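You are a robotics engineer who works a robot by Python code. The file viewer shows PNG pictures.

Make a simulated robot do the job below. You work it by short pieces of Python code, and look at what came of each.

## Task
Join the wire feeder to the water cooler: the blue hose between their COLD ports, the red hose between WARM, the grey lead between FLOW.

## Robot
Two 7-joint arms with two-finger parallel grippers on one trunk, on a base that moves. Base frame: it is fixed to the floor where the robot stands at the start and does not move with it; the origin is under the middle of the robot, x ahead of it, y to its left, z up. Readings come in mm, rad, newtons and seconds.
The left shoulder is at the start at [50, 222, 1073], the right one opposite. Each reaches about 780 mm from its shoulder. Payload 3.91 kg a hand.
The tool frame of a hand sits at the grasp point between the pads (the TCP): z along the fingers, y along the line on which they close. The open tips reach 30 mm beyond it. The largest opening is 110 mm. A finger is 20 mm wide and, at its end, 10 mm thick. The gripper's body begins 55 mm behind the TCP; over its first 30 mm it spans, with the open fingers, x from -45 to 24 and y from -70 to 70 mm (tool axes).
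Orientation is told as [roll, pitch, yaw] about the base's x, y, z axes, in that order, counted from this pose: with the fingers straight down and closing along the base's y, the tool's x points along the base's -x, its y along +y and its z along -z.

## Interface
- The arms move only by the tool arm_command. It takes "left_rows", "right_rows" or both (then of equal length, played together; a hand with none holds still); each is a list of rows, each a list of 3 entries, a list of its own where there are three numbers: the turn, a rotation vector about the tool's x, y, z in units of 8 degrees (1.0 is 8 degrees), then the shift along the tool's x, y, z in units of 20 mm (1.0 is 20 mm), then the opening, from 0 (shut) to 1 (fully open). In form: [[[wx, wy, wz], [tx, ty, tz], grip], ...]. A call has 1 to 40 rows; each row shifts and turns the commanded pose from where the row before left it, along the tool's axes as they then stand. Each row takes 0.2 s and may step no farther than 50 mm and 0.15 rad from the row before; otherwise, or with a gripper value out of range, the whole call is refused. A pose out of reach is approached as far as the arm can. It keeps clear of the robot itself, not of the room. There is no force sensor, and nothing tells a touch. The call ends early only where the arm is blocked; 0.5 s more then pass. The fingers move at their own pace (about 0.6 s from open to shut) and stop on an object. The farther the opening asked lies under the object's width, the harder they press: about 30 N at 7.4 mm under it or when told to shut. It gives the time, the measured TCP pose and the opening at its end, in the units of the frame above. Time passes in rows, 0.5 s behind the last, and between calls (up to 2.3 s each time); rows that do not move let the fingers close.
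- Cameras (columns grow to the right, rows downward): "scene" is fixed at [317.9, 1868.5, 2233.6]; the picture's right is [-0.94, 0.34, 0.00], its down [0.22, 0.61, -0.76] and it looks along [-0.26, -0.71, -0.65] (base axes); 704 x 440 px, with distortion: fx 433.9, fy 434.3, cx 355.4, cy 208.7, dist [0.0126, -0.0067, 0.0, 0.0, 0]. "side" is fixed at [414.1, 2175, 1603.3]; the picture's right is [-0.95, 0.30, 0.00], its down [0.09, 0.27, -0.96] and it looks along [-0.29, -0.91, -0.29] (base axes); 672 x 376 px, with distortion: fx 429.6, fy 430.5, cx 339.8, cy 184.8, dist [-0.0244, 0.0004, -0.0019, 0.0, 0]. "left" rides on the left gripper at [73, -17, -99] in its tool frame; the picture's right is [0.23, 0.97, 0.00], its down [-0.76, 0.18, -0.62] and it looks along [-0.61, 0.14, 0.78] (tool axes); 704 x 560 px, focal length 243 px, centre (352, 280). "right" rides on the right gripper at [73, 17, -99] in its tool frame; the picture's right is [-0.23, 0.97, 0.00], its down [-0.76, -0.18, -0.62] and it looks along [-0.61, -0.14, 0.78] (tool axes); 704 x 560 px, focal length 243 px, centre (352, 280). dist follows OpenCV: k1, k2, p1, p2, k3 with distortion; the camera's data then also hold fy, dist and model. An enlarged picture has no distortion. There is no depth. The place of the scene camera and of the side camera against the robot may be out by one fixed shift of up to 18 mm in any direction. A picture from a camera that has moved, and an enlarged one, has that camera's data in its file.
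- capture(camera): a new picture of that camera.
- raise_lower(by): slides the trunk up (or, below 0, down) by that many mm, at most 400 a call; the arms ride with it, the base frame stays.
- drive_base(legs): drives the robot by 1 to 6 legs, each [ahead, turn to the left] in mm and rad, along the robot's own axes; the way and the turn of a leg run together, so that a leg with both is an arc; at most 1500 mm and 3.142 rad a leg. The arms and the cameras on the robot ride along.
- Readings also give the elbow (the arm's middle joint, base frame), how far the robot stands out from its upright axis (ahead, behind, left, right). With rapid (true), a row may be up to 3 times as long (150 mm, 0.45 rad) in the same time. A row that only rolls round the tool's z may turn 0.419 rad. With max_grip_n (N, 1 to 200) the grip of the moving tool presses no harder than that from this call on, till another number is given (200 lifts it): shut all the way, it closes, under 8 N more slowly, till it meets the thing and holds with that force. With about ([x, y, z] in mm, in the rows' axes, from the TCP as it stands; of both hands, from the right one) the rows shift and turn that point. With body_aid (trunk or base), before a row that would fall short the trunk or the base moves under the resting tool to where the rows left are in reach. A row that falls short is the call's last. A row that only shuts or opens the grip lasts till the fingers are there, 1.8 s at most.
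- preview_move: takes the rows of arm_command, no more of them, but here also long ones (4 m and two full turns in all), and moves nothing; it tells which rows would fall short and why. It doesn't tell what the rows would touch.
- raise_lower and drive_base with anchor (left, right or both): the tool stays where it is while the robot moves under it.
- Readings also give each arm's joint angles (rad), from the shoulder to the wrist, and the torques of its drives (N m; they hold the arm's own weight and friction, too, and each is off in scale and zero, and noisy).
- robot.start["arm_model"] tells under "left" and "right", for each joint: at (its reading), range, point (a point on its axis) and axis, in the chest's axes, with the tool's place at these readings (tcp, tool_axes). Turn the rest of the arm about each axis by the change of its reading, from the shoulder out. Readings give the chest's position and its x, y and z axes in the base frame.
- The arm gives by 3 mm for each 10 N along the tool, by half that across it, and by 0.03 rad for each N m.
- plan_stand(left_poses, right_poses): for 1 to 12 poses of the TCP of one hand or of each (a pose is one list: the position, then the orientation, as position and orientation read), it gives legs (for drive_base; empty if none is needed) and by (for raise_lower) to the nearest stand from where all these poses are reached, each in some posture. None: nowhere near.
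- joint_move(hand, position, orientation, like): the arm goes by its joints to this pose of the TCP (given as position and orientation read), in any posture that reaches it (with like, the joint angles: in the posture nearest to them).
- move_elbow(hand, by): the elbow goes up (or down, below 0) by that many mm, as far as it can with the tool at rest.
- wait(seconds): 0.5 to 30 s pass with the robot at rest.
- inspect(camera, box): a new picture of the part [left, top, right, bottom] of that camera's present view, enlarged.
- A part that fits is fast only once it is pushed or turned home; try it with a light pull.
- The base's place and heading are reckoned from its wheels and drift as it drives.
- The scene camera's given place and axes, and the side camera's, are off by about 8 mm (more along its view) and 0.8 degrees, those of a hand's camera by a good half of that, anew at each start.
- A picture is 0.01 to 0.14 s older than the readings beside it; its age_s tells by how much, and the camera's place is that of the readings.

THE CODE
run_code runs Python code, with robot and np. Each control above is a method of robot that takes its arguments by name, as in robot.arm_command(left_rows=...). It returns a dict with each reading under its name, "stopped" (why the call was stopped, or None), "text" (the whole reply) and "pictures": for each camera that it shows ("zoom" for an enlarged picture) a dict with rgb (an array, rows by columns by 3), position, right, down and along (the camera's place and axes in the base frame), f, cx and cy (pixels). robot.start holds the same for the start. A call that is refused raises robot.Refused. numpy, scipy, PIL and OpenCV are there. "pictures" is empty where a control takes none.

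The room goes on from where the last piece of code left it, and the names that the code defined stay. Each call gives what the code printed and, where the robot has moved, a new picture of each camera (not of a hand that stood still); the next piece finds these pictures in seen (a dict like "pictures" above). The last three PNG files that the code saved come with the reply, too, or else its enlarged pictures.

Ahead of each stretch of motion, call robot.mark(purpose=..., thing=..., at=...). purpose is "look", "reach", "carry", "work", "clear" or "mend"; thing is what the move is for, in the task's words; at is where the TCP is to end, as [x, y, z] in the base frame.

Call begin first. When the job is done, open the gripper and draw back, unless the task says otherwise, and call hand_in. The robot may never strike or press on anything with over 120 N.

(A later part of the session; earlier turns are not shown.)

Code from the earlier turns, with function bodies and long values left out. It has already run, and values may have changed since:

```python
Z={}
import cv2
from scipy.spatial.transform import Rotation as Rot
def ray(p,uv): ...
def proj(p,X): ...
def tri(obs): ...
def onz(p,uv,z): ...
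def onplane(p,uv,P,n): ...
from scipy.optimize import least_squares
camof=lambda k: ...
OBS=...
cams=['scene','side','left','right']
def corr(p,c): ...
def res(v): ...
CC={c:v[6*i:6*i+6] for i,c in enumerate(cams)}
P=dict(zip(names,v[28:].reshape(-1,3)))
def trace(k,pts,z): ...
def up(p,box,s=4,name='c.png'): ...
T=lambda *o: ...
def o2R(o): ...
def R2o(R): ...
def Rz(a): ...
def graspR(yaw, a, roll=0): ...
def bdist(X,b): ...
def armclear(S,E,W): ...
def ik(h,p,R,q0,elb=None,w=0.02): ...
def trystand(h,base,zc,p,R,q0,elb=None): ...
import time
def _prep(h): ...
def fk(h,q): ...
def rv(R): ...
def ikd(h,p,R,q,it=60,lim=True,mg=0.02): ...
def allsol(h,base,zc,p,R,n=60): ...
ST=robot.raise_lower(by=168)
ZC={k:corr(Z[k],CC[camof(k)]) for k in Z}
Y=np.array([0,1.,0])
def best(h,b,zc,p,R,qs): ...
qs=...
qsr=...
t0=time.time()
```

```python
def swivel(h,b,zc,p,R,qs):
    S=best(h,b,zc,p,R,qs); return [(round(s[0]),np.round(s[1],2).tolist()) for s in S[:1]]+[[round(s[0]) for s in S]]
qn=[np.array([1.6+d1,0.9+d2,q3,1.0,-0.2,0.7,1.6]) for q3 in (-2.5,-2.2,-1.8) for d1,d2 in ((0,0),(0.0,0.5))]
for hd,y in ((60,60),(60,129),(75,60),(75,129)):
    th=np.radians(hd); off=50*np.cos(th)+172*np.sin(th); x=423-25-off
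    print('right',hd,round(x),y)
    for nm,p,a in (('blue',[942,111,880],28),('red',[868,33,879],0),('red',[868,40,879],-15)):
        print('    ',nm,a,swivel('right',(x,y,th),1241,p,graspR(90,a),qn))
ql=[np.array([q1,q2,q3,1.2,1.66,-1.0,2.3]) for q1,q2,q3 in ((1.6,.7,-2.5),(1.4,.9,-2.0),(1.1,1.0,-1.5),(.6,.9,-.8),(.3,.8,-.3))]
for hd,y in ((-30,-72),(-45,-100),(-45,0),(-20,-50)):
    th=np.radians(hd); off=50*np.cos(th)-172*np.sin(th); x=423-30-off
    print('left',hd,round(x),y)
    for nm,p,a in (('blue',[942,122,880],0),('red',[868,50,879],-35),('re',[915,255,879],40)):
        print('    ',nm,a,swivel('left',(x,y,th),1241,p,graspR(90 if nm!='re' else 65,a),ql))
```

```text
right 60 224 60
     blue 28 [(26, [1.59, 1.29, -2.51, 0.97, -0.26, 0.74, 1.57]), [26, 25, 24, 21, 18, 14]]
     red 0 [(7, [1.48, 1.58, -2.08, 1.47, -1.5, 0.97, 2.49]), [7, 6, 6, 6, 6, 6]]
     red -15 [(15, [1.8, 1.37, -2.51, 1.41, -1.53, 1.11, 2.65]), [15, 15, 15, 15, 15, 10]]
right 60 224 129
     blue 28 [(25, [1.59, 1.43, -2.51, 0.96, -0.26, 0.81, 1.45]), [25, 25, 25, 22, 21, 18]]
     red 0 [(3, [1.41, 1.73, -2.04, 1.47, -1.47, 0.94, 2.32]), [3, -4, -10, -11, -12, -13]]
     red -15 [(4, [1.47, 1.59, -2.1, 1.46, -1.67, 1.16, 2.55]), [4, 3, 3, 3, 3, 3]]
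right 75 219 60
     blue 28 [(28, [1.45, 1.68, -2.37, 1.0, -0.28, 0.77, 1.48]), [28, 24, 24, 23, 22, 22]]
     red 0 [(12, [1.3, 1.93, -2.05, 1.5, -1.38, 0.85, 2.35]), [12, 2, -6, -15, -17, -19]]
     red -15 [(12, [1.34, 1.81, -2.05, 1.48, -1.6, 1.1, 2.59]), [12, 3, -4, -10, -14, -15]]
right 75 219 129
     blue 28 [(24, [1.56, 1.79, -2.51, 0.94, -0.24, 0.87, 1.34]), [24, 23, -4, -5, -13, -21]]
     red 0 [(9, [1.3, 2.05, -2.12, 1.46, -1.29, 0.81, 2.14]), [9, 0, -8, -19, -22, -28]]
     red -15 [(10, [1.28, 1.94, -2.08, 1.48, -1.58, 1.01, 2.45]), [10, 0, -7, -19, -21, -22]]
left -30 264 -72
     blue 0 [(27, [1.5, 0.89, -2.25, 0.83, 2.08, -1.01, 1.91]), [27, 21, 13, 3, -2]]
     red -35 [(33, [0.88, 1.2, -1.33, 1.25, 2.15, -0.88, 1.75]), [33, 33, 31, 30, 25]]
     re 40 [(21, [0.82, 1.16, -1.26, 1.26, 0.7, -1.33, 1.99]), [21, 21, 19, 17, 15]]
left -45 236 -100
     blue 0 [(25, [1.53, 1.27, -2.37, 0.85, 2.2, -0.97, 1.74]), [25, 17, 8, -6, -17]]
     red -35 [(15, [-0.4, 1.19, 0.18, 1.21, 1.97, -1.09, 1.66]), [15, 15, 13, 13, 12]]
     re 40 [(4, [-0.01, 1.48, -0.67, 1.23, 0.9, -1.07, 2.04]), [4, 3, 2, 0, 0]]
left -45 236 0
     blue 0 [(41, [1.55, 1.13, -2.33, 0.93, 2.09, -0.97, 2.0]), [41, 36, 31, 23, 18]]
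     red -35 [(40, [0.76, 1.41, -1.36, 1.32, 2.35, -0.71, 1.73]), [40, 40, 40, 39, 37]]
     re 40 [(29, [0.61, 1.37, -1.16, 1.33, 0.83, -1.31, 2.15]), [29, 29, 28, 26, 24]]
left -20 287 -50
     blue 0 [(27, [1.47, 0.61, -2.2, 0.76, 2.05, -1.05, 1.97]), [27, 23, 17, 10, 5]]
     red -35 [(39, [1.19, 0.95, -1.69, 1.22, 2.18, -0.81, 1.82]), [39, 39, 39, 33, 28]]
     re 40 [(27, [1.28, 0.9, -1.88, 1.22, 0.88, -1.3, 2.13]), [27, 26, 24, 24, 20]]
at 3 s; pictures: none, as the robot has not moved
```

```python
ql2=[np.array([q1,q2,q3,1.2,1.66,-1.2,2.4]) for q1,q2,q3 in ((1.6,.7,-2.5),(1.6,1.1,-2.5),(1.6,1.5,-2.5),(1.5,1.2,-2.2),(1.2,1.8,-2.0),(2.2,1.3,2.4),(1.7,.5,2.5),(-1.0,1.9,0.3))]
t0=time.time()
for hd in (-45,-60,-75,-90):
  for y in (0,70,140):
    th=np.radians(hd); off=max(50*np.cos(th)-172*np.sin(th),172 if hd<-70 else 0); x=423-27-off
    print(hd,round(x),y,'shoulder',(np.array([x,y,0])+Rz(th)@[50,222,0])[:2])
    for nm,p,rl in (('blue',[942,111,880],0),('red',[870,23,880],0),('red',[873,23,881],8)):
        S=best('left',(x,y,th),1241,p,graspR(90,27,rl),ql2)
        print('    ',nm,rl,[(round(s[0]),np.round(s[1],2).tolist()) for s in S[:1]],[(round(s[0]),round(s[1][2],1)) for s in S[1:]])
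print(time.time()-t0, graspR(90,27,8)[:,2].round(2).tolist())
```

```text
-45 239 0 shoulder [431.4 121.6]
     blue 0 [(23, [1.51, 0.85, -2.45, 0.81, 1.84, -1.2, 2.31])] [(22, np.float64(-2.4)), (21, np.float64(-2.4)), (16, np.float64(-2.2)), (0, np.float64(-1.8))]
     red 0 [(10, [1.62, 0.77, -2.47, 1.15, 1.77, -1.23, 2.67])] [(8, np.float64(-2.4)), (7, np.float64(-2.3)), (3, np.float64(-2.2)), (-13, np.float64(-1.8))]
     red 8 [(14, [1.55, 0.74, -2.41, 0.97, 1.91, -1.34, 2.46])] [(13, np.float64(-2.4)), (12, np.float64(-2.3)), (8, np.float64(-2.2)), (-9, np.float64(-1.8))]
-45 239 70 shoulder [431.4 191.6]
     blue 0 [(10, [1.43, 0.66, -2.39, 0.61, 1.91, -1.29, 2.3])] [(9, np.float64(-2.3)), (8, np.float64(-2.3)), (5, np.float64(-2.2)), (-8, np.float64(-1.8))]
     red 0 [(1, [1.53, 0.57, -2.39, 0.92, 1.86, -1.31, 2.64])] [(-1, np.float64(-2.3)), (-2, np.float64(-2.3)), (-4, np.float64(-2.2)), (-20, np.float64(-1.7))]
     red 8 [(-2, [1.46, 0.52, -2.35, 0.7, 1.98, -1.43, 2.42])] [(-3, np.float64(-2.3)), (-4, np.float64(-2.3)), (-7, np.float64(-2.1)), (-20, np.float64(-1.7))]
-45 239 140 shoulder [431.4 261.6]
     blue 0 [] []
     red 0 [(-26, [1.39, 0.31, -2.32, 0.48, 1.94, -1.44, 2.51])] [(-27, np.float64(-2.3)), (-27, np.float64(-2.2)), (-28, np.float64(-2.1)), (-37, np.float64(-1.7))]
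     red 8 [] []
-60 222 0 shoulder [439.3  67.7]
     blue 0 [(29, [1.57, 1.26, -2.48, 0.95, 1.77, -1.15, 2.31])] [(29, np.float64(-2.5)), (28, np.float64(-2.5)), (25, np.float64(-2.3)), (18, np.float64(-1.9))]
     red 0 [(13, [1.71, 1.22, -2.5, 1.31, 1.63, -1.23, 2.7])] [(13, np.float64(-2.5)), (12, np.float64(-2.4)), (9, np.float64(-2.3)), (0, np.float64(-1.8))]
     red 8 [(23, [1.66, 1.16, -2.5, 1.15, 1.82, -1.28, 2.49])] [(22, np.float64(-2.5)), (21, np.float64(-2.4)), (17, np.float64(-2.2)), (7, np.float64(-1.8))]
-60 222 70 shoulder [439.3 137.7]
     blue 0 [(29, [1.52, 1.09, -2.47, 0.85, 1.86, -1.2, 2.35])] [(29, np.float64(-2.4)), (28, np.float64(-2.4)), (23, np.float64(-2.2)), (13, np.float64(-1.9))]
     red 0 [(13, [1.65, 0.99, -2.5, 1.16, 1.8, -1.24, 2.7])] [(12, np.float64(-2.4)), (11, np.float64(-2.4)), (8, np.float64(-2.2)), (-4, np.float64(-1.8)), (-65, np.float64(-0.5))]
     red 8 [(18, [1.57, 0.95, -2.45, 0.98, 1.95, -1.32, 2.49])] [(17, np.float64(-2.4)), (16, np.float64(-2.4)), (12, np.float64(-2.2)), (0, np.float64(-1.8))]
-60 222 140 shoulder [439.3 207.7]
     blue 0 [(16, [1.43, 0.89, -2.42, 0.65, 1.97, -1.28, 2.34])] [(15, np.float64(-2.4)), (15, np.float64(-2.4)), (11, np.float64(-2.2)), (1, np.float64(-1.8))]
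     red 0 [(3, [1.54, 0.78, -2.43, 0.91, 1.92, -1.31, 2.66])] [(2, np.float64(-2.4)), (1, np.float64(-2.3)), (-1, np.float64(-2.2)), (-13, np.float64(-1.8))]
     red 8 [(0, [1.45, 0.73, -2.37, 0.68, 2.05, -1.42, 2.44])] [(0, np.float64(-2.3)), (-1, np.float64(-2.3)), (-4, np.float64(-2.2)), (-14, np.float64(-1.8))]
-75 217 0 shoulder [444.3   9.2]
     blue 0 [(43, [2.56, 1.46, 2.5, 1.0, 2.05, -0.94, 2.19])] [(31, np.float64(-2.1)), (26, np.float64(-2.4)), (23, np.float64(-2.5)), (23, np.float64(-2.5)), (23, np.float64(-2.5)), (1, np.float64(0.5))]
     red 0 [(21, [2.8, 1.39, 2.46, 1.41, 1.74, -1.03, 2.66])] [(10, np.float64(-1.9)), (6, np.float64(-2.3)), (2, np.float64(-2.4)), (1, np.float64(-2.4)), (0, np.float64(-2.5)), (-37, np.float64(0.5))]
     red 8 [(27, [2.89, 1.49, 2.49, 1.26, 1.79, -1.21, 2.46])] [(20, np.float64(-2.0)), (18, np.float64(-2.3)), (16, np.float64(-2.4)), (15, np.float64(-2.5)), (15, np.float64(-2.5)), (-21, np.float64(0.4))]
-75 217 70 shoulder [444.3  79.2]
     blue 0 [(32, [1.61, 1.51, -2.51, 0.98, 1.74, -1.16, 2.35])] [(32, np.float64(-2.5)), (32, np.float64(-2.5)), (32, np.float64(-2.3)), (31, np.float64(-2.0))]
     red 0 [(18, [-1.07, 1.74, 0.21, 1.32, 1.7, -1.19, 2.72])] [(13, np.float64(-2.5)), (13, np.float64(-2.5)), (12, np.float64(-2.4)), (11, np.float64(-2.3)), (9, np.float64(-1.9))]
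     red 8 [(24, [1.69, 1.41, -2.51, 1.16, 1.79, -1.31, 2.52])] [(24, np.float64(-2.5)), (23, np.float64(-2.4)), (20, np.float64(-2.3)), (17, np.float64(-1.9))]
-75 217 140 shoulder [444.3 149.2]
     blue 0 [(33, [1.53, 1.32, -2.49, 0.87, 1.89, -1.19, 2.38])] [(33, np.float64(-2.5)), (33, np.float64(-2.5)), (29, np.float64(-2.3)), (25, np.float64(-2.0))]
     red 0 [(14, [1.67, 1.24, -2.5, 1.15, 1.78, -1.26, 2.73])] [(13, np.float64(-2.5)), (13, np.float64(-2.4)), (10, np.float64(-2.2)), (5, np.float64(-1.8))]
     red 8 [(20, [1.59, 1.18, -2.49, 0.98, 1.98, -1.32, 2.51])] [(19, np.float64(-2.4)), (19, np.float64(-2.4)), (16, np.float64(-2.2)), (10, np.float64(-1.9))]
-90 224 0 shoulder [446. -50.]
     blue 0 [(30, [1.5, 2.0, -2.49, 0.97, 1.76, -1.03, 2.14])] [(13, np.float64(-2.4)), (9, np.float64(-2.4)), (-8, np.float64(-2.3)), (-15, np.float64(-2.3)), (-46, np.float64(1.0))]
     red 0 [(25, [2.75, 1.27, 1.85, 1.45, 2.43, -0.56, 2.29])] [(25, np.float64(1.9)), (17, np.float64(-2.2)), (2, np.float64(-2.3)), (-5, np.float64(-2.3)), (-13, np.float64(-2.3)), (-16, np.float64(-2.3)), (-46, np.float64(1.0))]
     red 8 [(38, [2.76, 1.32, 1.86, 1.3, 2.59, -0.75, 2.05])] [(37, np.float64(2.0)), (29, np.float64(-2.2)), (14, np.float64(-2.3)), (7, np.float64(-2.3)), (-2, np.float64(-2.3)), (-6, np.float64(-2.3)), (-45, np.float64(0.9))]
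-90 224 70 shoulder [446.  20.]
     blue 0 [(48, [2.67, 1.43, 1.91, 1.01, 2.66, -0.77, 1.98])] [(48, np.float64(2.0)), (41, np.float64(-2.4)), (22, np.float64(-2.4)), (17, np.float64(-2.4)), (8, np.float64(-2.4)), (3, np.float64(-2.4)), (-20, np.float64(0.9))]
     red 0 [(25, [2.67, 1.27, 2.14, 1.41, 2.27, -0.73, 2.49])] [(22, np.float64(2.3)), (18, np.float64(-2.1)), (8, np.float64(-2.3)), (1, np.float64(-2.3)), (-4, np.float64(-2.3)), (-7, np.float64(-2.3)), (-29, np.float64(0.8))]
     red 8 [(37, [2.68, 1.33, 2.16, 1.26, 2.4, -0.9, 2.27])] [(34, np.float64(2.3)), (29, np.float64(-2.1)), (20, np.float64(-2.3)), (13, np.float64(-2.3)), (8, np.float64(-2.4)), (4, np.float64(-2.4)), (-18, np.float64(0.8))]
-90 224 140 shoulder [446.  90.]
     blue 0 [(46, [2.59, 1.44, 2.25, 0.98, 2.36, -0.92, 2.21])] [(46, np.float64(2.5)), (38, np.float64(-2.2)), (35, np.float64(-2.5)), (31, np.float64(-2.5)), (29, np.float64(-2.5)), (5, np.float64(-2.5)), (-2, np.float64(0.7))]
     red 0 [(23, [2.57, 1.33, 2.49, 1.3, 2.09, -0.95, 2.63])] [(16, np.float64(-2.0)), (13, np.float64(-2.3)), (10, np.float64(-2.4)), (7, np.float64(-2.4)), (7, np.float64(-2.5)), (-52, np.float64(0.6))]
     red 8 [(31, [2.71, 1.45, 2.5, 1.15, 2.08, -1.16, 2.47])] [(25, np.float64(-2.0)), (23, np.float64(-2.3)), (21, np.float64(-2.4)), (20, np.float64(-2.5)), (19, np.float64(-2.5)), (3, np.float64(0.5))]
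1.9649100303649902 [-0.12, 0.45, -0.88]
at 3 s; pictures: none, as the robot has not moved
```

```python
ql=[np.array([q1,q2,q3,1.2,1.66,-1.0,2.0]) for q1,q2,q3 in ((1.6,.7,-2.5),(1.4,.9,-2.0),(1.1,1.0,-1.5),(.6,.9,-.8),(.3,.8,-.3),(0.3,0.5,0.0))]
def tcp_for(c,yaw,a,roll=0):
    # c: point on the plug axis at the middle of the contact
    R=graspR(yaw,a,roll); t=np.array([np.cos(np.radians(yaw)),np.sin(np.radians(yaw)),0]); aa=np.radians(abs(a)); 
    low=30*np.cos(aa)+10*np.sin(aa); f0=30*np.sin(aa)-10*np.cos(aa)
    fw=f0+(min(8/np.tan(max(aa,1e-3)),20*np.cos(aa))-8*np.tan(aa))/2
    return np.array(c)-np.sign(a+1e-9)*fw*t+np.array([0,0,low-8]),R
for hd,y in ((-20,20),(-30,20),(-30,-30),(-15,-40)):
    th=np.radians(hd); off=50*np.cos(th)-172*np.sin(th); x=423-30-off
    print('left',hd,round(x),y)
    for nm,c,yw,a in (('blue',[942,122,857],90,-10),('blue',[942,122,857],90,-20),('red',[870,33,857],90,-35),('red',[870,33,857],90,-45),('re',[935,280,857],70,33),('re',[920,280,857],45,33),('re',[900,290,857],20,33)):
        p,R=tcp_for(c,yw,a)
        print('    ',nm,yw,a,swivel('left',(x,y,th),1241,p,R,ql))
```

```text
left -20 287 20
     blue 90 -10 [(57, [1.35, 0.58, -1.85, 0.73, 1.92, -1.09, 1.98]), [57, 57, 55, 50, 46, 42]]
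     blue 90 -20 [(79, [1.29, 0.65, -1.76, 0.72, 2.07, -1.05, 1.82]), [79, 79, 78, 74, 69, 65]]
     red 90 -35 [(46, [1.22, 0.79, -1.71, 1.19, 2.1, -0.76, 1.99]), [46, 46, 45, 40, 34, 30]]
     red 90 -45 [(64, [1.22, 0.8, -1.81, 1.14, 2.52, -0.7, 1.62]), [64, 64, 62, 57, 52, 47]]
     re 70 33 [(66, [1.29, 0.75, -1.82, 1.05, 1.04, -1.33, 2.09]), [66, 64, 62, 62, 60, 56]]
     re 45 33 [(61, [1.27, 0.96, -1.82, 1.4, 0.84, -1.17, 1.9]), [61, 61, 61, 61, 61, 60]]
     re 20 33 [(85, [0.76, 1.17, -1.2, 1.62, 0.63, -1.04, 1.43]), [85, 85, 85, 85, 85, 85]]
left -30 264 20
     blue 90 -10 [(59, [1.46, 0.8, -2.15, 0.82, 2.19, -0.97, 1.92]), [59, 59, 58, 52, 48, 44]]
     blue 90 -20 [(79, [1.27, 0.9, -1.77, 0.8, 2.12, -1.02, 1.8]), [79, 79, 78, 75, 69, 65]]
     red 90 -35 [(46, [1.19, 1.02, -1.72, 1.25, 2.18, -0.72, 1.93]), [46, 45, 45, 41, 36, 31]]
     red 90 -45 [(63, [1.05, 1.04, -1.58, 1.19, 2.44, -0.72, 1.64]), [63, 62, 62, 58, 52, 48]]
     re 70 33 [(65, [1.25, 0.99, -1.79, 1.11, 1.06, -1.3, 2.1]), [65, 64, 62, 61, 60, 56]]
     re 45 33 [(61, [1.21, 1.19, -1.79, 1.44, 0.85, -1.12, 1.91]), [61, 61, 61, 61, 60, 60]]
     re 20 33 [(85, [0.58, 1.38, -1.12, 1.64, 0.68, -0.91, 1.53]), [85, 85, 85, 85, 85, 85]]
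left -30 264 -30
     blue 90 -10 [(48, [1.46, 0.89, -2.16, 0.83, 2.21, -0.98, 1.82]), [48, 47, 44, 38, 34, 30]]
     blue 90 -20 [(63, [1.25, 0.97, -1.77, 0.77, 2.17, -1.05, 1.69]), [63, 63, 62, 54, 44, 37]]
     red 90 -35 [(38, [1.17, 1.12, -1.71, 1.26, 2.26, -0.76, 1.8]), [38, 38, 37, 34, 28, 24]]
     red 90 -45 [(55, [1.03, 1.13, -1.59, 1.18, 2.53, -0.78, 1.51]), [55, 55, 55, 51, 45, 39]]
     re 70 33 [(54, [1.22, 1.08, -1.77, 1.1, 1.05, -1.23, 2.02]), [54, 54, 52, 50, 50, 47]]
     re 45 33 [(59, [1.17, 1.29, -1.76, 1.42, 0.86, -1.03, 1.83]), [59, 59, 58, 58, 57, 57]]
     re 20 33 [(85, [1.08, 1.48, -1.74, 1.58, 0.75, -0.73, 1.54]), [85, 85, 85, 85, 85, 85]]
left -15 300 -40
     blue 90 -10 [(43, [1.43, 0.55, -2.1, 0.71, 2.17, -1.04, 1.83]), [43, 42, 40, 34, 29, 26]]
     blue 90 -20 [(60, [1.29, 0.63, -1.76, 0.66, 2.09, -1.1, 1.7]), [60, 60, 59, 54, 48, 42]]
     red 90 -35 [(39, [1.22, 0.8, -1.71, 1.19, 2.13, -0.82, 1.87]), [39, 38, 37, 31, 26, 21]]
     red 90 -45 [(56, [1.23, 0.81, -1.82, 1.12, 2.54, -0.78, 1.53]), [56, 56, 54, 49, 43, 38]]
     re 70 33 [(55, [1.29, 0.75, -1.81, 1.03, 1.03, -1.27, 2.0]), [55, 54, 51, 51, 49, 46]]
     re 45 33 [(59, [1.27, 0.97, -1.81, 1.37, 0.84, -1.1, 1.8]), [59, 59, 59, 58, 57, 57]]
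     re 20 33 [(85, [0.4, 1.05, -0.65, 1.56, 0.57, -1.07, 1.09]), [85, 85, 85, 85, 85, 85]]
at 3 s; pictures: none, as the robot has not moved
```

```python
from scipy.spatial.transform import Slerp
def pose(h,st=None):
    st=st or ST; return np.array(st[h+'_position'],float),o2R(st[h+'_orientation'])
def rel(base,p,R):  # world pose at a stand -> same arm pose at the present stand
    b=ST['robot x, y, heading']; B=Rz(b[2])@Rz(base[2]).T
    return B@(np.array(p,float)-[base[0],base[1],0])+[b[0],b[1],0], B@R
A=(264,14,np.radians(-30))
Rh=graspR(90,-20); ph=np.array([860,215,1130.])
S=best('left',A,1241,ph,Rh,ql)
for s_ in S: print(round(s_[0]),np.round(s_[1],2).tolist(),s_[2])
p0,R0_=rel(A,ph,Rh); print(p0,R2o(R0_).round(2).tolist())
qa=np.array(ST['left_joint angles']); qb=S[2][1]
for t in np.linspace(0,1,9):
    P_,R_,pts,_=fk('left',qa+(qb-qa)*t); print(P_+[0,0,1241],pts[3]+[0,0,1241],R_[:,2].round(2).tolist())
```

```text
140 [2.42, 1.43, -2.31, 1.49, 1.96, -1.5, 2.12] [ 605.3  411.5 1274.2]
139 [1.93, 1.46, -1.75, 1.49, 1.89, -1.56, 2.15] [ 608.2  411.  1256.1]
137 [1.5, 1.46, -1.26, 1.49, 1.84, -1.61, 2.16] [ 610.5  409.6 1243.2]
134 [0.93, 1.4, -0.59, 1.49, 1.73, -1.71, 2.18] [ 615.8  403.8 1217.3]
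128 [0.73, 1.3, -0.28, 1.49, 1.62, -1.82, 2.2] [ 622.   393.7 1191.3]
125 [0.69, 1.25, -0.18, 1.49, 1.57, -1.87, 2.2] [ 625.3  387.2 1179.2]
[ 418.9  473.6 1130. ] [0.0, 0.35, 2.09]
[ 337.6  221.  1422.6] [ 126.7  372.7 1486.8] [0.0, 0.0, -1.0]
[ 331.3  315.5 1431.9] [  74.4  409.4 1471.9] [0.13, -0.03, -0.99]
[ 313.6  404.3 1417.6] [  32.   442.5 1441.3] [0.23, -0.08, -0.97]
[ 297.4  475.8 1378.3] [   4.3  470.7 1399.5] [0.29, -0.14, -0.95]
[ 293.8  522.3 1320.7] [  -5.6  493.1 1352.8] [0.31, -0.21, -0.93]
[ 307.8  540.6 1256.9] [   2.5  509.  1307.9] [0.3, -0.28, -0.91]
[ 337.3  533.2 1199.2] [  26.4  518.  1271.6] [0.27, -0.33, -0.9]
[ 375.8  507.  1155.8] [  61.7  520.2 1249. ] [0.22, -0.34, -0.91]
[ 415.6  472.  1130. ] [ 102.2  515.9 1243.2] [0.17, -0.3, -0.94]
at 3 s; pictures: none, as the robot has not moved
```

```python
robot.mark(purpose='reach',thing='blue hose',at=[942,130,880])
def show(st=None,h='left'):
    st=st or ST
    print('t',st['t'],'stopped',st['stopped'],'| pos',st[h+'_position'],'ori',st[h+'_orientation'],'w',st[h+'_width'],'| q',st[h+'_joint angles'],'elbow',st[h+'_elbow'],'| base',st['robot x, y, heading'],'chest',st['chest position'])
ST=robot.joint_move(hand='left',position=p0.tolist(),orientation=R2o(R0_).tolist(),like=S[2][1].tolist()); show()
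if ST['stopped'] is None:
    ST=robot.drive_base(legs=[[222,0.16],[38,-0.68]]); print(ST['text'])
```

```text
t 6.6 stopped None | pos [418.4, 473.7, 1130.7] ori [0.0, 0.348, 2.092] w 110.0 | q [1.286, 1.436, -1.028, 1.473, 1.803, -1.639, 2.157] elbow [108.6, 514.3, 1238.8] | base [1.8, 2.8, -0.003] chest [0.5, 0.7, 1243.1]
t: 10.5
left_position: [849.1, 216.3, 1134.0]
left_orientation: [-0.002, 0.347, 1.573]
left_width: 110.0
left_joint angles: [1.288, 1.436, -1.019, 1.473, 1.803, -1.648, 2.161]
left_joint torques: [4.83, 2.03, 4.37, 0.1, 0.25, 0.23, 0.01]
left_elbow: [599.3, 407.3, 1235.8]
right_position: [470.9, -248.9, 1359.7]
right_orientation: [0.0, -0.001, -0.52]
right_width: 110.3
right_joint angles: [2.271, 0.555, -1.372, 1.67, -0.857, 2.011, -1.796]
right_joint torques: [8.98, -0.21, 4.37, -3.18, -0.04, 0.02, -0.01]
right_elbow: [286.9, -424.8, 1414.8]
trunk travel left (down, up): [-485.0, -3.0]
robot x, y, heading: [250.7, 13.1, -0.515]
stands out: [484.0, 293.0, 579.0, 428.0]
chest position: [250.3, 11.7, 1243.1]
chest axes: [[0.8686, -0.4956, 0.0001], [0.4956, 0.8686, 0.0], [-0.0001, 0.0, 1.0]]
at 11 s; pictures: scene, right, left, side
```

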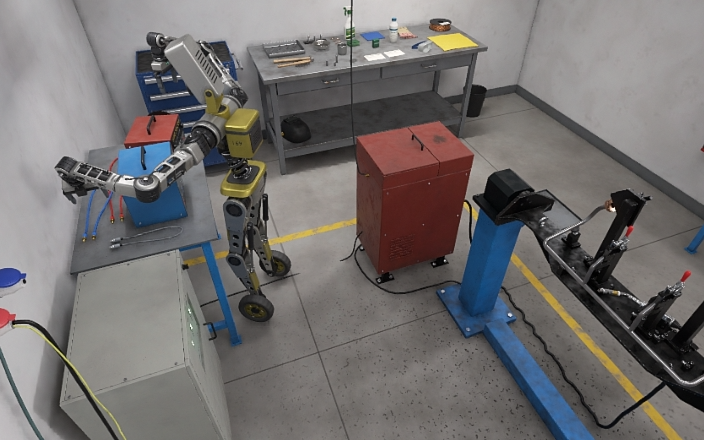

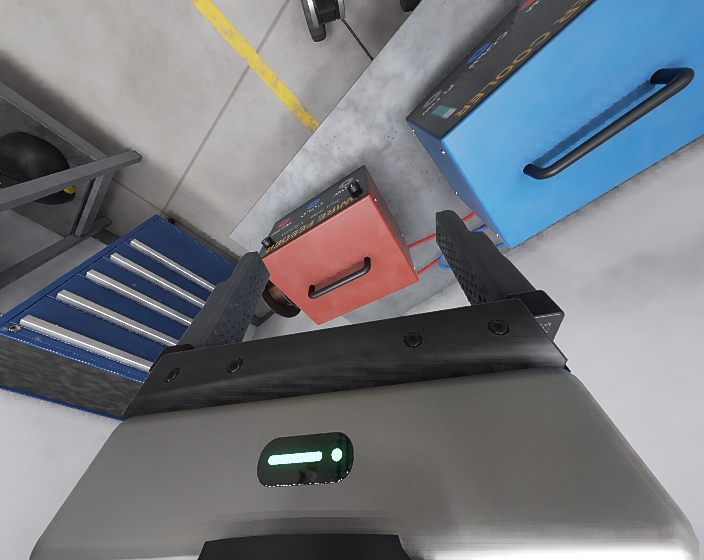

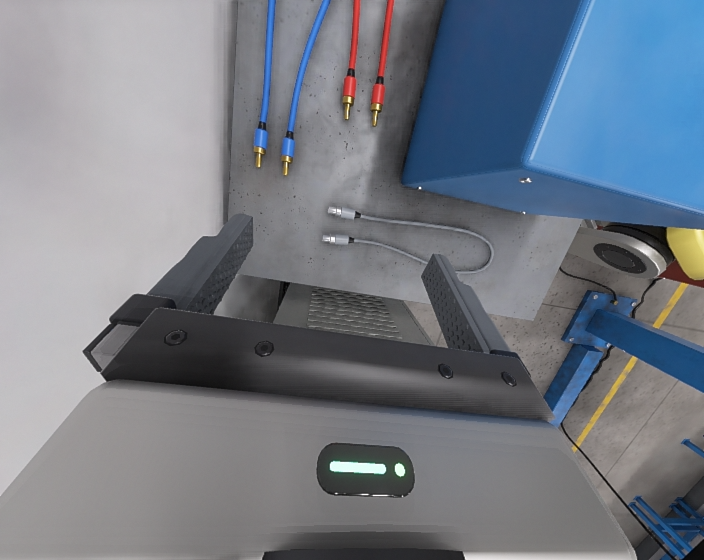

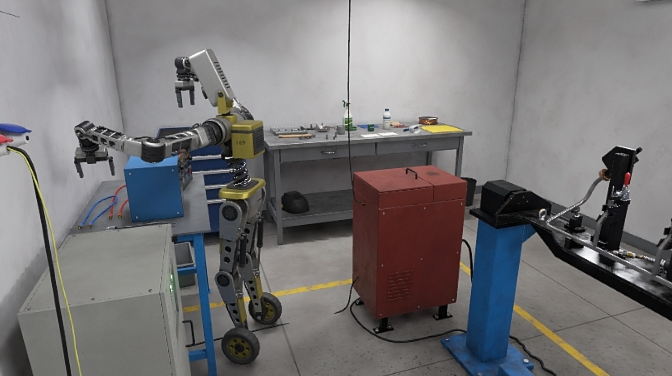

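```python
LV={}
def snap(name,h='left',box=None):
    r=robot.capture(camera=h) if box is None else robot.inspect(camera=h,box=box)
    p=dict(list(r['pictures'].values())[0]); p['tcp'],p['R']=pose(h); p['w']=ST[h+'_width']; p['base']=ST['robot x, y, heading']; LV[name]=p; return p
snap('a_full')
snap('a_pl',box=[230,50,430,210])
snap('a_f1',box=[190,190,310,286])
snap('a_f2',box=[390,230,510,326])
p=LV['a_full']; print(p['R'].T@(p['position']-p['tcp']),[ (p['R'].T@p[a]).round(4).tolist() for a in ('right','down','along')])
```

```text
[ 73.6 -16.8 -97.5] [[0.2268, 0.9739, -0.0016], [-0.7611, 0.1763, -0.6241], [-0.6076, 0.1428, 0.7814]]
at 11 s; pictures: 038_zoom.png, 039_zoom.png, 040_zoom.png
```

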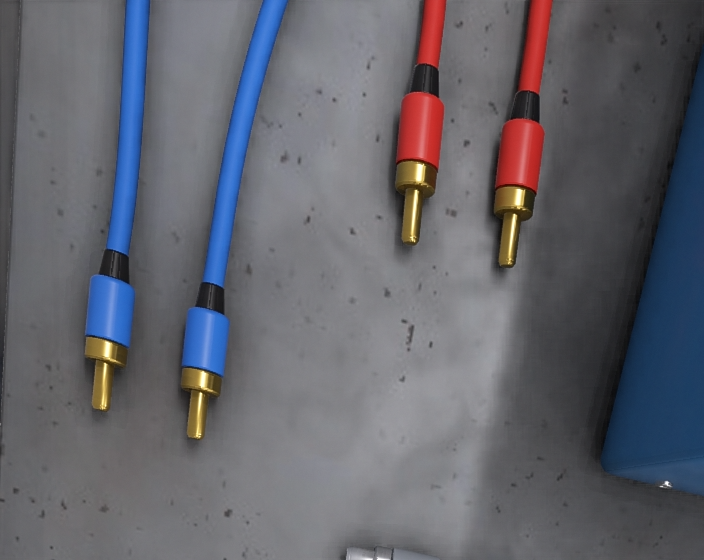

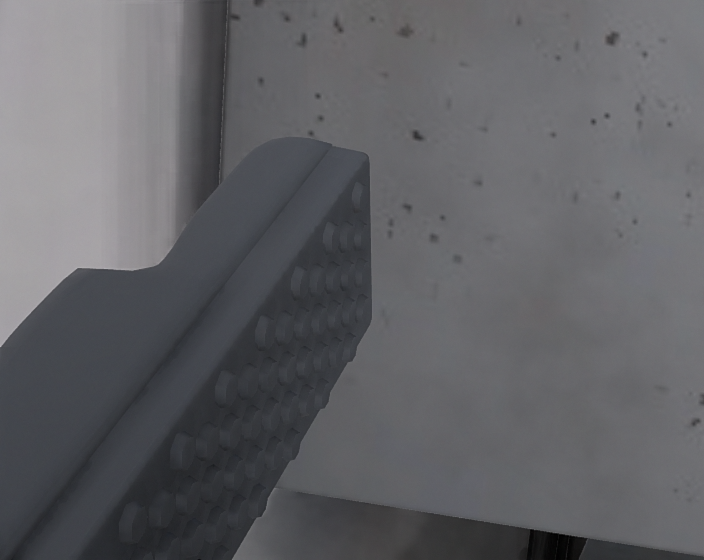

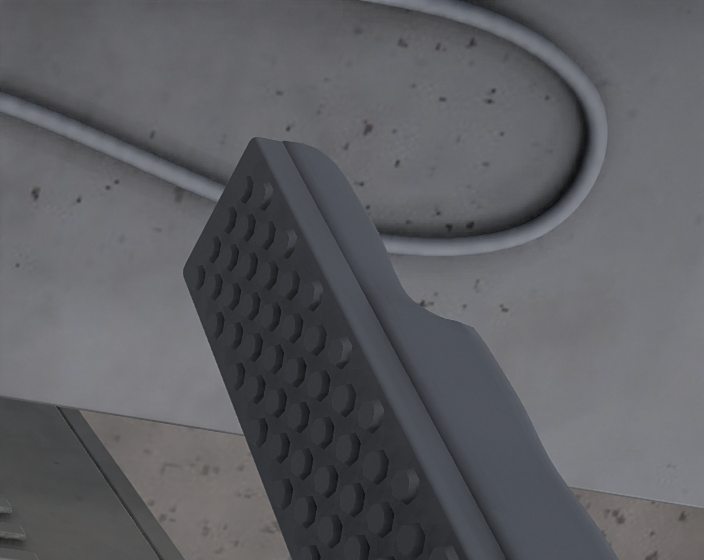

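```python
CAMT=np.array([73,-17,-99.]); 
Rc=np.array([LV['a_full']['R'].T@LV['a_full'][a] for a in ('right','down','along')]).T
Rc0=np.array([o2R(robot.start['left_orientation']).T@robot.start['pictures']['left'][a] for a in ('right','down','along')]).T
print(Rc.round(4).tolist(),Rc0.round(4).tolist())
CAMR=Rot.from_matrix(np.array([Rc,Rc0])).mean().as_matrix()
def toolcam(p,c=np.zeros(6)):
    R=Rot.from_rotvec(c[3:]).as_matrix()@CAMR
    return dict(position=CAMT+c[:3],right=R[:,0],down=R[:,1],along=R[:,2],f=p['f'],cx=p['cx'],cy=p['cy'])
for k,X,u in (('a_f1',[10,-55,30],(369,154)),('a_f1',[-10,-55,30],(372,322)),('a_f2',[10,55,30],(254,137)),('a_f2',[-10,55,30],(183,273))):
    print(proj(toolcam(LV[k]),X),u, onplane(toolcam(LV[k]),u,X,np.array([0,1.,0])))
p=LV['a_pl']
for nm,u in (('b2 tip',(194,437)),('b2 shoulder',(200,390)),('b2 collar f',(203,373)),('b2 collar r',(209,310)),('b2 boot',(212,284)),('b1 tip',(100,408)),('b1 boot',(116,252)),('r1 tip',(410,243)),('r1 sh',(415,190)),('r1 boot',(426,67)),('r2 tip',(508,266)),('r2 boot',(527,93)),('b2 L',(184,340)),('b2 R',(227,342)),('nip L',(188,415)),('nip R',(206,416))):
    print(nm,onz(p,u,857))
print('cooler corner',onz(p,(603,470),848),P['Cbbl'])
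pf=LV['a_full']
print('g1 tip',onz(pf,(328,210),855),'g2 tip',onz(pf,(322,238),855),'bench fl',onz(pf,(533,320),847),P['Bfl'],'bench back',onz(pf,(230,210),847),onz(pf,(237,0),847),onz(pf,(260,277),847))
```

```text
[[0.2268, -0.7611, -0.6076], [0.9739, 0.1763, 0.1428], [-0.0016, -0.6241, 0.7814]] [[0.2262, -0.7612, -0.6078], [0.974, 0.1766, 0.1415], [-0.0002, -0.624, 0.7814]]
[401.7 108.5] (369, 154) [  9.8 -55.   20.3]
[403.1 291.3] (372, 322) [ -7.7 -55.   20. ]
[309.6 103.2] (254, 137) [ 0.9 55.  37.4]
[230.  251.1] (183, 273) [-19.2  55.   37.5]
b2 tip [938.7 167.3 857. ]
b2 shoulder [938.7 149.  857. ]
b2 collar f [938.3 142.5 857. ]
b2 collar r [939.  119.3 857. ]
b2 boot [939.1 109.9 857. ]
b1 tip [977.2 164.8 857. ]
b1 boot [976.6 107.7 857. ]
r1 tip [865.3  77.6 857. ]
r1 sh [867.1  59.6 857. ]
r1 boot [871.4  20.3 857. ]
r2 tip [825.   76.1 857. ]
r2 boot [832.   18.6 857. ]
b2 L [947.3 132.2 857. ]
b2 R [930.4 129.  857. ]
nip L [942.2 159.5 857. ]
nip R [935.  158.2 857. ]
cooler corner [762.6 140.6 848. ] [766.  130.6 847.4]
g1 tip [868.  202.8 855. ] g2 tip [869.4 247.7 855. ] bench fl [430.2 324.8 847. ] [419.8 323.  844.3] bench back [1015.4  235.3  847. ] [1022.3  -16.6  847. ] [960.5 335.7 847. ]
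at 11 s; pictures: none, as the robot has not moved
```

```python
VIEW={}
def addview(k,p,cam,grp,stand): VIEW[k]=dict(p=p,cam=cam,grp=grp,stand=stand)
for k in Z:
    c=camof(k); g=None
    if c in('left','right'): g=c+('1' if k in('l_p','l_f','r_f2') else '0')
    addview(k,Z[k],c,g,0)
for k in ('a_full','a_pl','a_f1','a_f2'): addview(k,LV[k],'left','a',1)
def add(n,*o): OBS.setdefault(n,[]).extend(o)
add('Ccold',('l_p',(121,30)),('r_f2',(563,163))); add('Cwarm',('l_c',(399,191)),('l_p',(266,59)))
add('Cflow',('r_f2',(473,184))); add('Fflow',('l_f',(451,296)),('r_f2',(266,229))); add('Fcold',('l_f',(246,219)),('r_f2',(182,231))); add('Fwarm',('l_f',(23,135)),('r_f2',(97,235)))
add('s_ft',('l_p',(289,251)),('a_full',(527,180))) if False else None
add('s_ft',('l_p',(289,251))); add('s_fb',('l_p',(350,89)),('a_full',(523.5,212.5))); add('s_bb',('l_p',(332,296)),('a_pl',(667,484))); add('s_bt',('l_p',(276,484)),('a_full',(527,180)))
add('b2tip',('l_p',(343,459)),('a_pl',(194,437))); add('b1tip',('l_p',(336,486)),('a_pl',(100,408)))
add('r1tip',('a_pl',(410,243))); add('r2tip',('a_pl',(508,266)))
add('g1tip',('l_p',(388,413)),('a_full',(328,210))); add('g1rear',('l_p',(396,368)),('a_full',(360.5,216))); add('g2rear',('l_p',(441,377)),('a_full',(354,240.5)))
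add('Bfl',('a_full',(533,320)))
FING=[('a_f1',[10,-55,30],(369,154)),('a_f1',[-10,-55,30],(372,322)),('a_f2',[10,55,30],(254,137)),('a_f2',[-10,55,30],(183,273))]
def camR(p): return np.array([p['right'],p['down'],p['along']]).T
def withpose(p,pos,R):
    q={k:v for k,v in p.items()}; q['position']=pos; q['right'],q['down'],q['along']=R.T; return q
def rod(w): return cv2.Rodrigues(np.asarray(w,float))[0]
STB={0:np.array([0,0,0.]),1:np.array([250,13,0.])}
def o2w(d,stand,X): return Rz(d[2])@(X-STB[stand])+STB[stand]+[d[0],d[1],0]
def w2o(d,stand,X): return Rz(-d[2])@(np.asarray(X,float)-STB[stand]-[d[0],d[1],0])+STB[stand]
def truecam(V,M):
    p=V['p']; c=M['cam'][V['cam']]; R=camR(p); pos=np.array(p['position'],float)
    if V['cam'] in('scene','side'): return withpose(p,pos+c[:3],rod(c[3:])@R)
    g=M['grp'].get(V['grp'],np.zeros(6)); pos=pos+R@c[:3]+g[:3]; R=rod(g[3:])@R@rod(c[3:])
    d=M['st'].get(V['stand'],np.zeros(3))
    return withpose(p,o2w(d,V['stand'],pos),Rz(d[2])@R)
def tcam(p,M=None):
    c=(M or MOD)['cam']['left']; R=CAMR@rod(c[3:])
    return withpose(p,CAMT+CAMR@c[:3],R)
MOD=dict(cam={c:(CC[c] if c in('scene','side') else np.zeros(6)) for c in cams},grp={},st={},X=dict(P),ex=np.r_[0,0,0,847.,0,0,0])
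def runBA(verbose=True):
    global MOD
    from scipy.sparse import lil_matrix
    names=[n for n in OBS if len(OBS[n])>=2]
    grps=sorted({VIEW[k]['grp'] for n in names for k,_ in OBS[n] if VIEW[k]['grp']}); sts=sorted({VIEW[k]['stand'] for n in names for k,_ in OBS[n]}-{0})
    X0=[MOD['X'][n] if n in MOD['X'] else tri([(truecam(VIEW[k],MOD),u) for k,u in OBS[n]])[0] for n in names]
    v0=np.concatenate([MOD['cam'][c] for c in cams]+[MOD['grp'].get(g,np.zeros(6)) for g in grps]+[MOD['st'].get(s,np.zeros(3)) for s in sts]+[MOD['ex']]+X0)
    def unpack(v):
        i=0; M=dict(cam={},grp={},st={})
        for c in cams: M['cam'][c]=v[i:i+6]; i+=6
        for g in grps: M['grp'][g]=v[i:i+6]; i+=6
        for s in sts: M['st'][s]=v[i:i+3]; i+=3
        M['ex']=v[i:i+7]; i+=7; M['X']=dict(zip(names,v[i:].reshape(-1,3))); return M
    used={k for n in names for k,_ in OBS[n]}
    def res(v):
        M=unpack(v); X=M['X']; C=M['cam']; sh=M['ex'][:3]; zb=M['ex'][3]; fe=M['ex'][4:]; r=[]
        TC={k:truecam(VIEW[k],M) for k in used}
        for n in names:
            for k,uv in OBS[n]:
                r+=list((proj(TC[k],X[n])-uv)/(0.8 if VIEW[k]['p']['f']<300 else 1.8))
        for k,F,u in FING:
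            F=np.array(F,float); F=F+[np.sign(F[0])*fe[0],np.sign(F[1])*fe[1],fe[2]]
            r+=list((proj(tcam(VIEW[k]['p'],M),F)-u)/3)
        r+=list(fe/[0.7,0.7,0.7])
        for c in ('scene','side'): r+=list((C[c][:3]-sh)/6)+list(C[c][3:]/0.01)
        for c in ('left','right'): r+=list(C[c][:3]/3.5)+list(C[c][3:]/0.007)
        for g in grps: r+=list(M['grp'][g][:3]/0.7)+list(M['grp'][g][3:]/0.0012)
        for s in sts: r+=list(M['st'][s]/[8,8,0.02])
        r+=list(sh/9)
        for n in ('Cfbl','Cfbr','Cbbl','Ffbl','Ffbr','Bfl','Bfr','Bbr'): r.append((X[n][2]-zb)/2)
        for n in ('b1tip','b2tip','r1tip','r2tip','g1tip','g1rear','g2rear'): r.append((X[n][2]-zb-8.5)/1.5)
        r+=list((X['ftip']-[337.3,221.4+62,1225])/3)
        r+=[(X['Cftl'][2]-X['Cbtl'][2]),(X['Cftr'][2]-X['Cbtr'][2]),(X['Cftl'][2]-X['Cftr'][2])]
        r+=list((X['Cftl']-X['Cfbl'])[:2]/1.5)+list((X['Cbtl']-X['Cbbl'])[:2]/1.5)+list((X['Cftr']-X['Cfbr'])[:2]/1.5)
        for a in 'FC':
            r+=[(X[a+'flow'][2]-X[a+'cold'][2])/.3,(X[a+'warm'][2]-X[a+'cold'][2])/.3]+list(((X[a+'flow']+X[a+'warm'])/2-X[a+'cold'])/.5)
        r+=list((X['s_ft']-X['s_fb'])[:2]/.5)+list((X['s_bt']-X['s_bb'])[:2]/.5)+[(X['s_ft']-X['s_bt'])[2]/.5,(X['s_fb']-X['s_bb'])[2]/.5]
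        return np.array(r)
    s=least_squares(res,v0,x_scale='jac',loss='soft_l1',max_nfev=25)
    M=unpack(s.x); MOD=M
    print('cost',round(s.cost,1),'ex',M['ex'])
    for c in cams: print(c,M['cam'][c][:3],np.degrees(M['cam'][c][3:]).round(2).tolist())
    for s_ in sts: print('stand',s_,M['st'][s_][:2],round(np.degrees(M['st'][s_][2]),2))
    for n in names:
        e=[(k,np.round(proj(truecam(VIEW[k],M),M['X'][n])-uv,1).tolist()) for k,uv in OBS[n]]
        bad=[x for x in e if np.abs(x[1]).max()>(1.5 if VIEW[x[0]]['p']['f']<300 else 3.5)]
        if verbose or bad: print(n,M['X'][n],bad)
    print('fingers',[np.round(proj(tcam(VIEW[k]['p']),F)-u,1).tolist() for k,F,u in FING])
t0=time.time(); runBA(); print(time.time()-t0)
```

```text
cost 23.1 ex [ -4.5  -1.8  -7.7 850.2  -0.4  -0.1  -0.1]
scene [ -7.5  -5.8 -10.4] [-0.09, 0.21, 0.2]
side [-3.7  1.  -7.9] [0.29, -0.16, -0.26]
left [ 1.8 -3.4 -3.1] [-0.17, 0.89, 0.24]
right [ 3.8 -2.  -4.1] [0.05, 0.36, 0.18]
stand 1 [5.1 2.1] 0.13
Fflow [ 539.5 -311.7  908.5] []
Fwarm [ 504.6 -486.9  908.6] []
Fcold [ 522.  -399.3  908.5] []
Cflow [538.2 -93.9 908.3] []
Ccold [536.4  -4.1 908.3] []
Cfbl [535.4 131.6 851.3] []
Cfbr [ 541.  -140.3  851.5] []
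Cftl [ 535.3  132.4 1105.6] [('sc_c', [1.4, 4.2])]
Cftr [ 540.3 -139.6 1105.3] []
Cbtl [ 761.1  134.7 1105.5] []
Cbtr [ 767.2 -139.9 1105.4] []
Cbbl [761.6 134.8 850.5] []
s_ft [ 558.8  136.7 1083.1] []
s_fb [558.8 136.8 873.8] []
s_bb [737.9 140.2 873.8] []
s_bt [ 738.   140.  1083.1] []
Ffbl [ 551.1 -264.4  851.2] []
Ffbr [ 497.8 -534.2  850.4] []
Fftr [ 498.1 -531.5 1046.8] []
Bfl [416.6 325.3 846.6] []
Bfr [ 431.1 -660.7  849.9] []
Bbr [1027.4 -655.   850.2] []
b1tip [974.1 163.7 858.8] []
b2tip [936.  166.2 859.4] []
r1tip [863.2  76.1 858.7] []
r2tip [823.   74.4 858.1] []
g1tip [865.6 200.9 859.3] []
g1rear [813.8 199.8 858.1] []
g2rear [815.2 240.  857.7] []
ftip [ 338.1  284.4 1223.8] []
Cwarm [534.7  85.7 908.3] []
fingers [[-0.9, -5.0], [-1.1, 3.5], [3.1, -3.7], [-0.8, 2.3]]
13.19030499458313
at 11 s; pictures: none, as the robot has not moved
```

```python
CUR=1
def W2O(p,R=None):
    d=MOD['st'].get(CUR,np.zeros(3)); q=w2o(d,CUR,p)
    return q if R is None else (q,Rz(-d[2])@R)
def O2W(p,R=None):
    d=MOD['st'].get(CUR,np.zeros(3)); q=o2w(d,CUR,np.asarray(p,float))
    return q if R is None else (q,Rz(d[2])@R)
from scipy.interpolate import PchipInterpolator, CubicSpline
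from scipy.spatial.transform import RotationSpline
def path(p0,R0_,g0,wps,v=36,w=0.11,nmin=2,ease=True):
    # wps: list of (p,R,opening mm); smooth path through them
    Ps=np.array([p0]+[x[0] for x in wps],float); Rs=[R0_]+[x[1] for x in wps]; G=np.array([g0]+[x[2] for x in wps],float)
    d=[max(np.linalg.norm(Ps[i+1]-Ps[i])/v,np.linalg.norm(rv(Rs[i].T@Rs[i+1]))/w,1e-3) for i in range(len(wps))]
    s=np.r_[0,np.cumsum(d)]; fp=PchipInterpolator(s,Ps); fr=Slerp(s,Rot.from_matrix(np.array(Rs)))
    n=max(nmin,int(np.ceil(s[-1]))+(2 if ease and s[-1]>2 else 0))
    while True:
        wt=np.ones(n)
        if ease and n>=4: wt[0]=wt[-1]=0.35; wt[1]=wt[-2]=0.75 if n>4 else 1
        u=np.clip(np.cumsum(wt)/wt.sum()*s[-1],0,s[-1])
        out=[(fp(x),fr(x).as_matrix(),float(np.interp(x,s,G))) for x in u]
        pp=[p0]+[o[0] for o in out]; rr=[R0_]+[o[1] for o in out]
        if max(np.linalg.norm(pp[i+1]-pp[i]) for i in range(n))<48 and max(np.linalg.norm(rv(rr[i].T@rr[i+1])) for i in range(n))<0.145: return out
        n+=1
def torows(p,R,seq):
    rows=[]
    for q,Q,g in seq:
        rows.append([(rv(R.T@Q)/np.radians(8)).tolist(),(R.T@(q-p)/20).tolist(),float(np.clip(g/110,0,1))]); p,R=q,Q
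    return rows
def simulate(seq,h='left',q=None):
    b=ST['robot x, y, heading']; B=Rz(b[2]); c=np.array(ST['chest position']); q=np.array(ST[h+'_joint angles']) if q is None else q; out=[]
    for p,R,g in seq:
        q,e,pts=ikd(h,B.T@(p-c),B.T@R,q); Wp=np.array([O2W(x) for x in pts@B.T+c]); out.append((round(e,1),round(min(armclear(Wp[1],Wp[3],Wp[5])))))
    return out,np.round(q,2).tolist()
GR={'left':110.,'right':110.}
def plan(wps,h='left',start=None,**k):
    p,R=start or pose(h); seq=path(p,R,GR[h],[W2O(a,b)+(g,) for a,b,g in wps],**k); return seq,torows(p,R,seq)
def go(seq,rows,h='left',**k):
    global ST
    ST=robot.arm_command(**{h+'_rows':rows},**k); GR[h]=seq[-1][2]; p,R=pose(h)
    show(h=h); print('   err',p-seq[-1][0],np.round(rv(R@seq[-1][1].T),3).tolist(),'world',O2W(p))
    return ST
ZB=850.
def grasp_pose(c,yaw,a,r=9,gap=1.8):
    # c: xy of the contact's middle on the plug axis
    R=graspR(yaw,a); t=np.array([np.cos(np.radians(yaw)),np.sin(np.radians(yaw)),0]); aa=np.radians(abs(a)); dep=r-gap
    low=30*np.cos(aa)+9.6*np.sin(aa); f0=30*np.sin(aa)-9.6*np.cos(aa)
    fw=f0+(min(dep/np.tan(max(aa,1e-3)),19.2*np.cos(aa))-dep*np.tan(aa))/2
    return np.array([c[0],c[1],ZB+gap+low])-np.sign(a+1e-9)*fw*t,R
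pg,Rg=grasp_pose([936,128],90,-15); print(pg)
seq,rows=plan([(pg+[-8,25,110],Rg,45),(pg+[0,8,42],Rg,30)])
print(len(rows),simulate(seq))
r=robot.preview_move(left_rows=rows); print(r['text']); print(seq[-1][0],R2o(seq[-1][1]).round(3).tolist())
```

```text
[936.  134.8 883.3]
9 ([(np.float64(0.0), 142), (np.float64(0.0), 139), (np.float64(0.0), 134), (np.float64(0.0), 128), (np.float64(0.0), 121), (np.float64(0.0), 115), (np.float64(0.0), 99), (np.float64(0.0), 87), (np.float64(0.2), 81)], [1.09, 0.93, -1.17, 0.9, 1.59, -1.3, 1.96])
every row is in reach
[931.2 139.2 925.3] [-0.0, 0.262, 1.569]
at 11 s; pictures: scene, side
```

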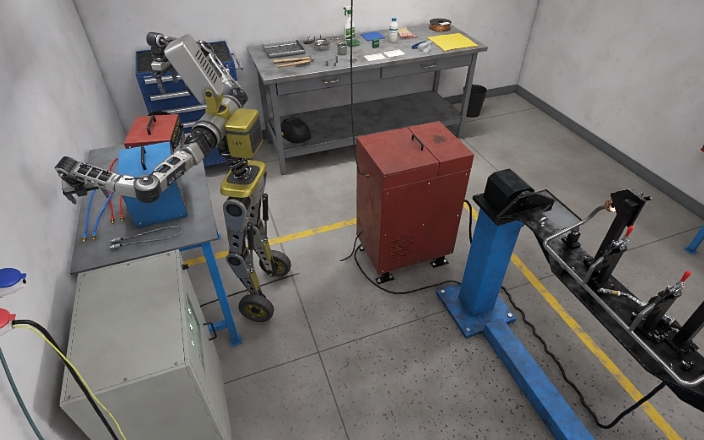

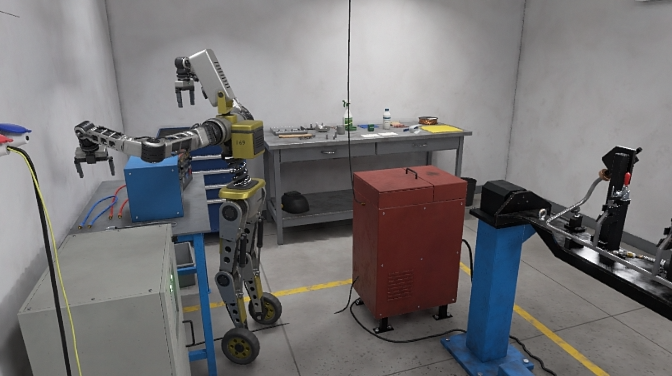

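```python
robot.mark(purpose='reach',thing='blue hose plug',at=W2O(pg).tolist())
go(seq,rows)
snap('b_full'); snap('b_pl',box=[220,110,420,270]); snap('b_r',box=[380,40,620,232])
for k in ('b_full','b_pl','b_r'): addview(k,LV[k],'left','b',1)
for n in ('b1tip','b2tip','r1tip','r2tip','Cbbl','g1tip'): print(n,[proj(truecam(VIEW[k],MOD),MOD['X'][n]) for k in ('b_full','b_pl','b_r')])
```

```text
t 13.8 stopped None | pos [930.8, 138.9, 924.6] ori [0.002, 0.265, 1.569] w 30.0 | q [1.084, 0.937, -1.161, 0.906, 1.593, -1.297, 1.962] elbow [669.2, 293.1, 1163.6] | base [250.8, 13.1, -0.515] chest [250.5, 11.7, 1243.1]
   err [-0.4 -0.3 -0.7] [-0.003, 0.002, -0.0] world [935.6 142.5 924.6]
b1tip [array([287.1, 262.4]), array([236.8, 533.4]), array([-269.1,  648.7])]
b2tip [array([335. , 274.2]), array([404.4, 574.7]), array([-129.3,  683.1])]
r1tip [array([460.6, 176.4]), array([844. , 232.4]), array([236.9, 397.9])]
r2tip [array([510.4, 186.9]), array([1018.4,  269.2]), array([382.4, 428.5])]
Cbbl [array([532.8, 272.6]), array([1097. ,  569.1]), array([447.8, 678.4])]
g1tip [array([404.6, 322.9]), array([648. , 745.1]), array([ 73.6, 825. ])]
at 14 s; pictures: scene, left, side, 045_zoom.png, 046_zoom.png
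```

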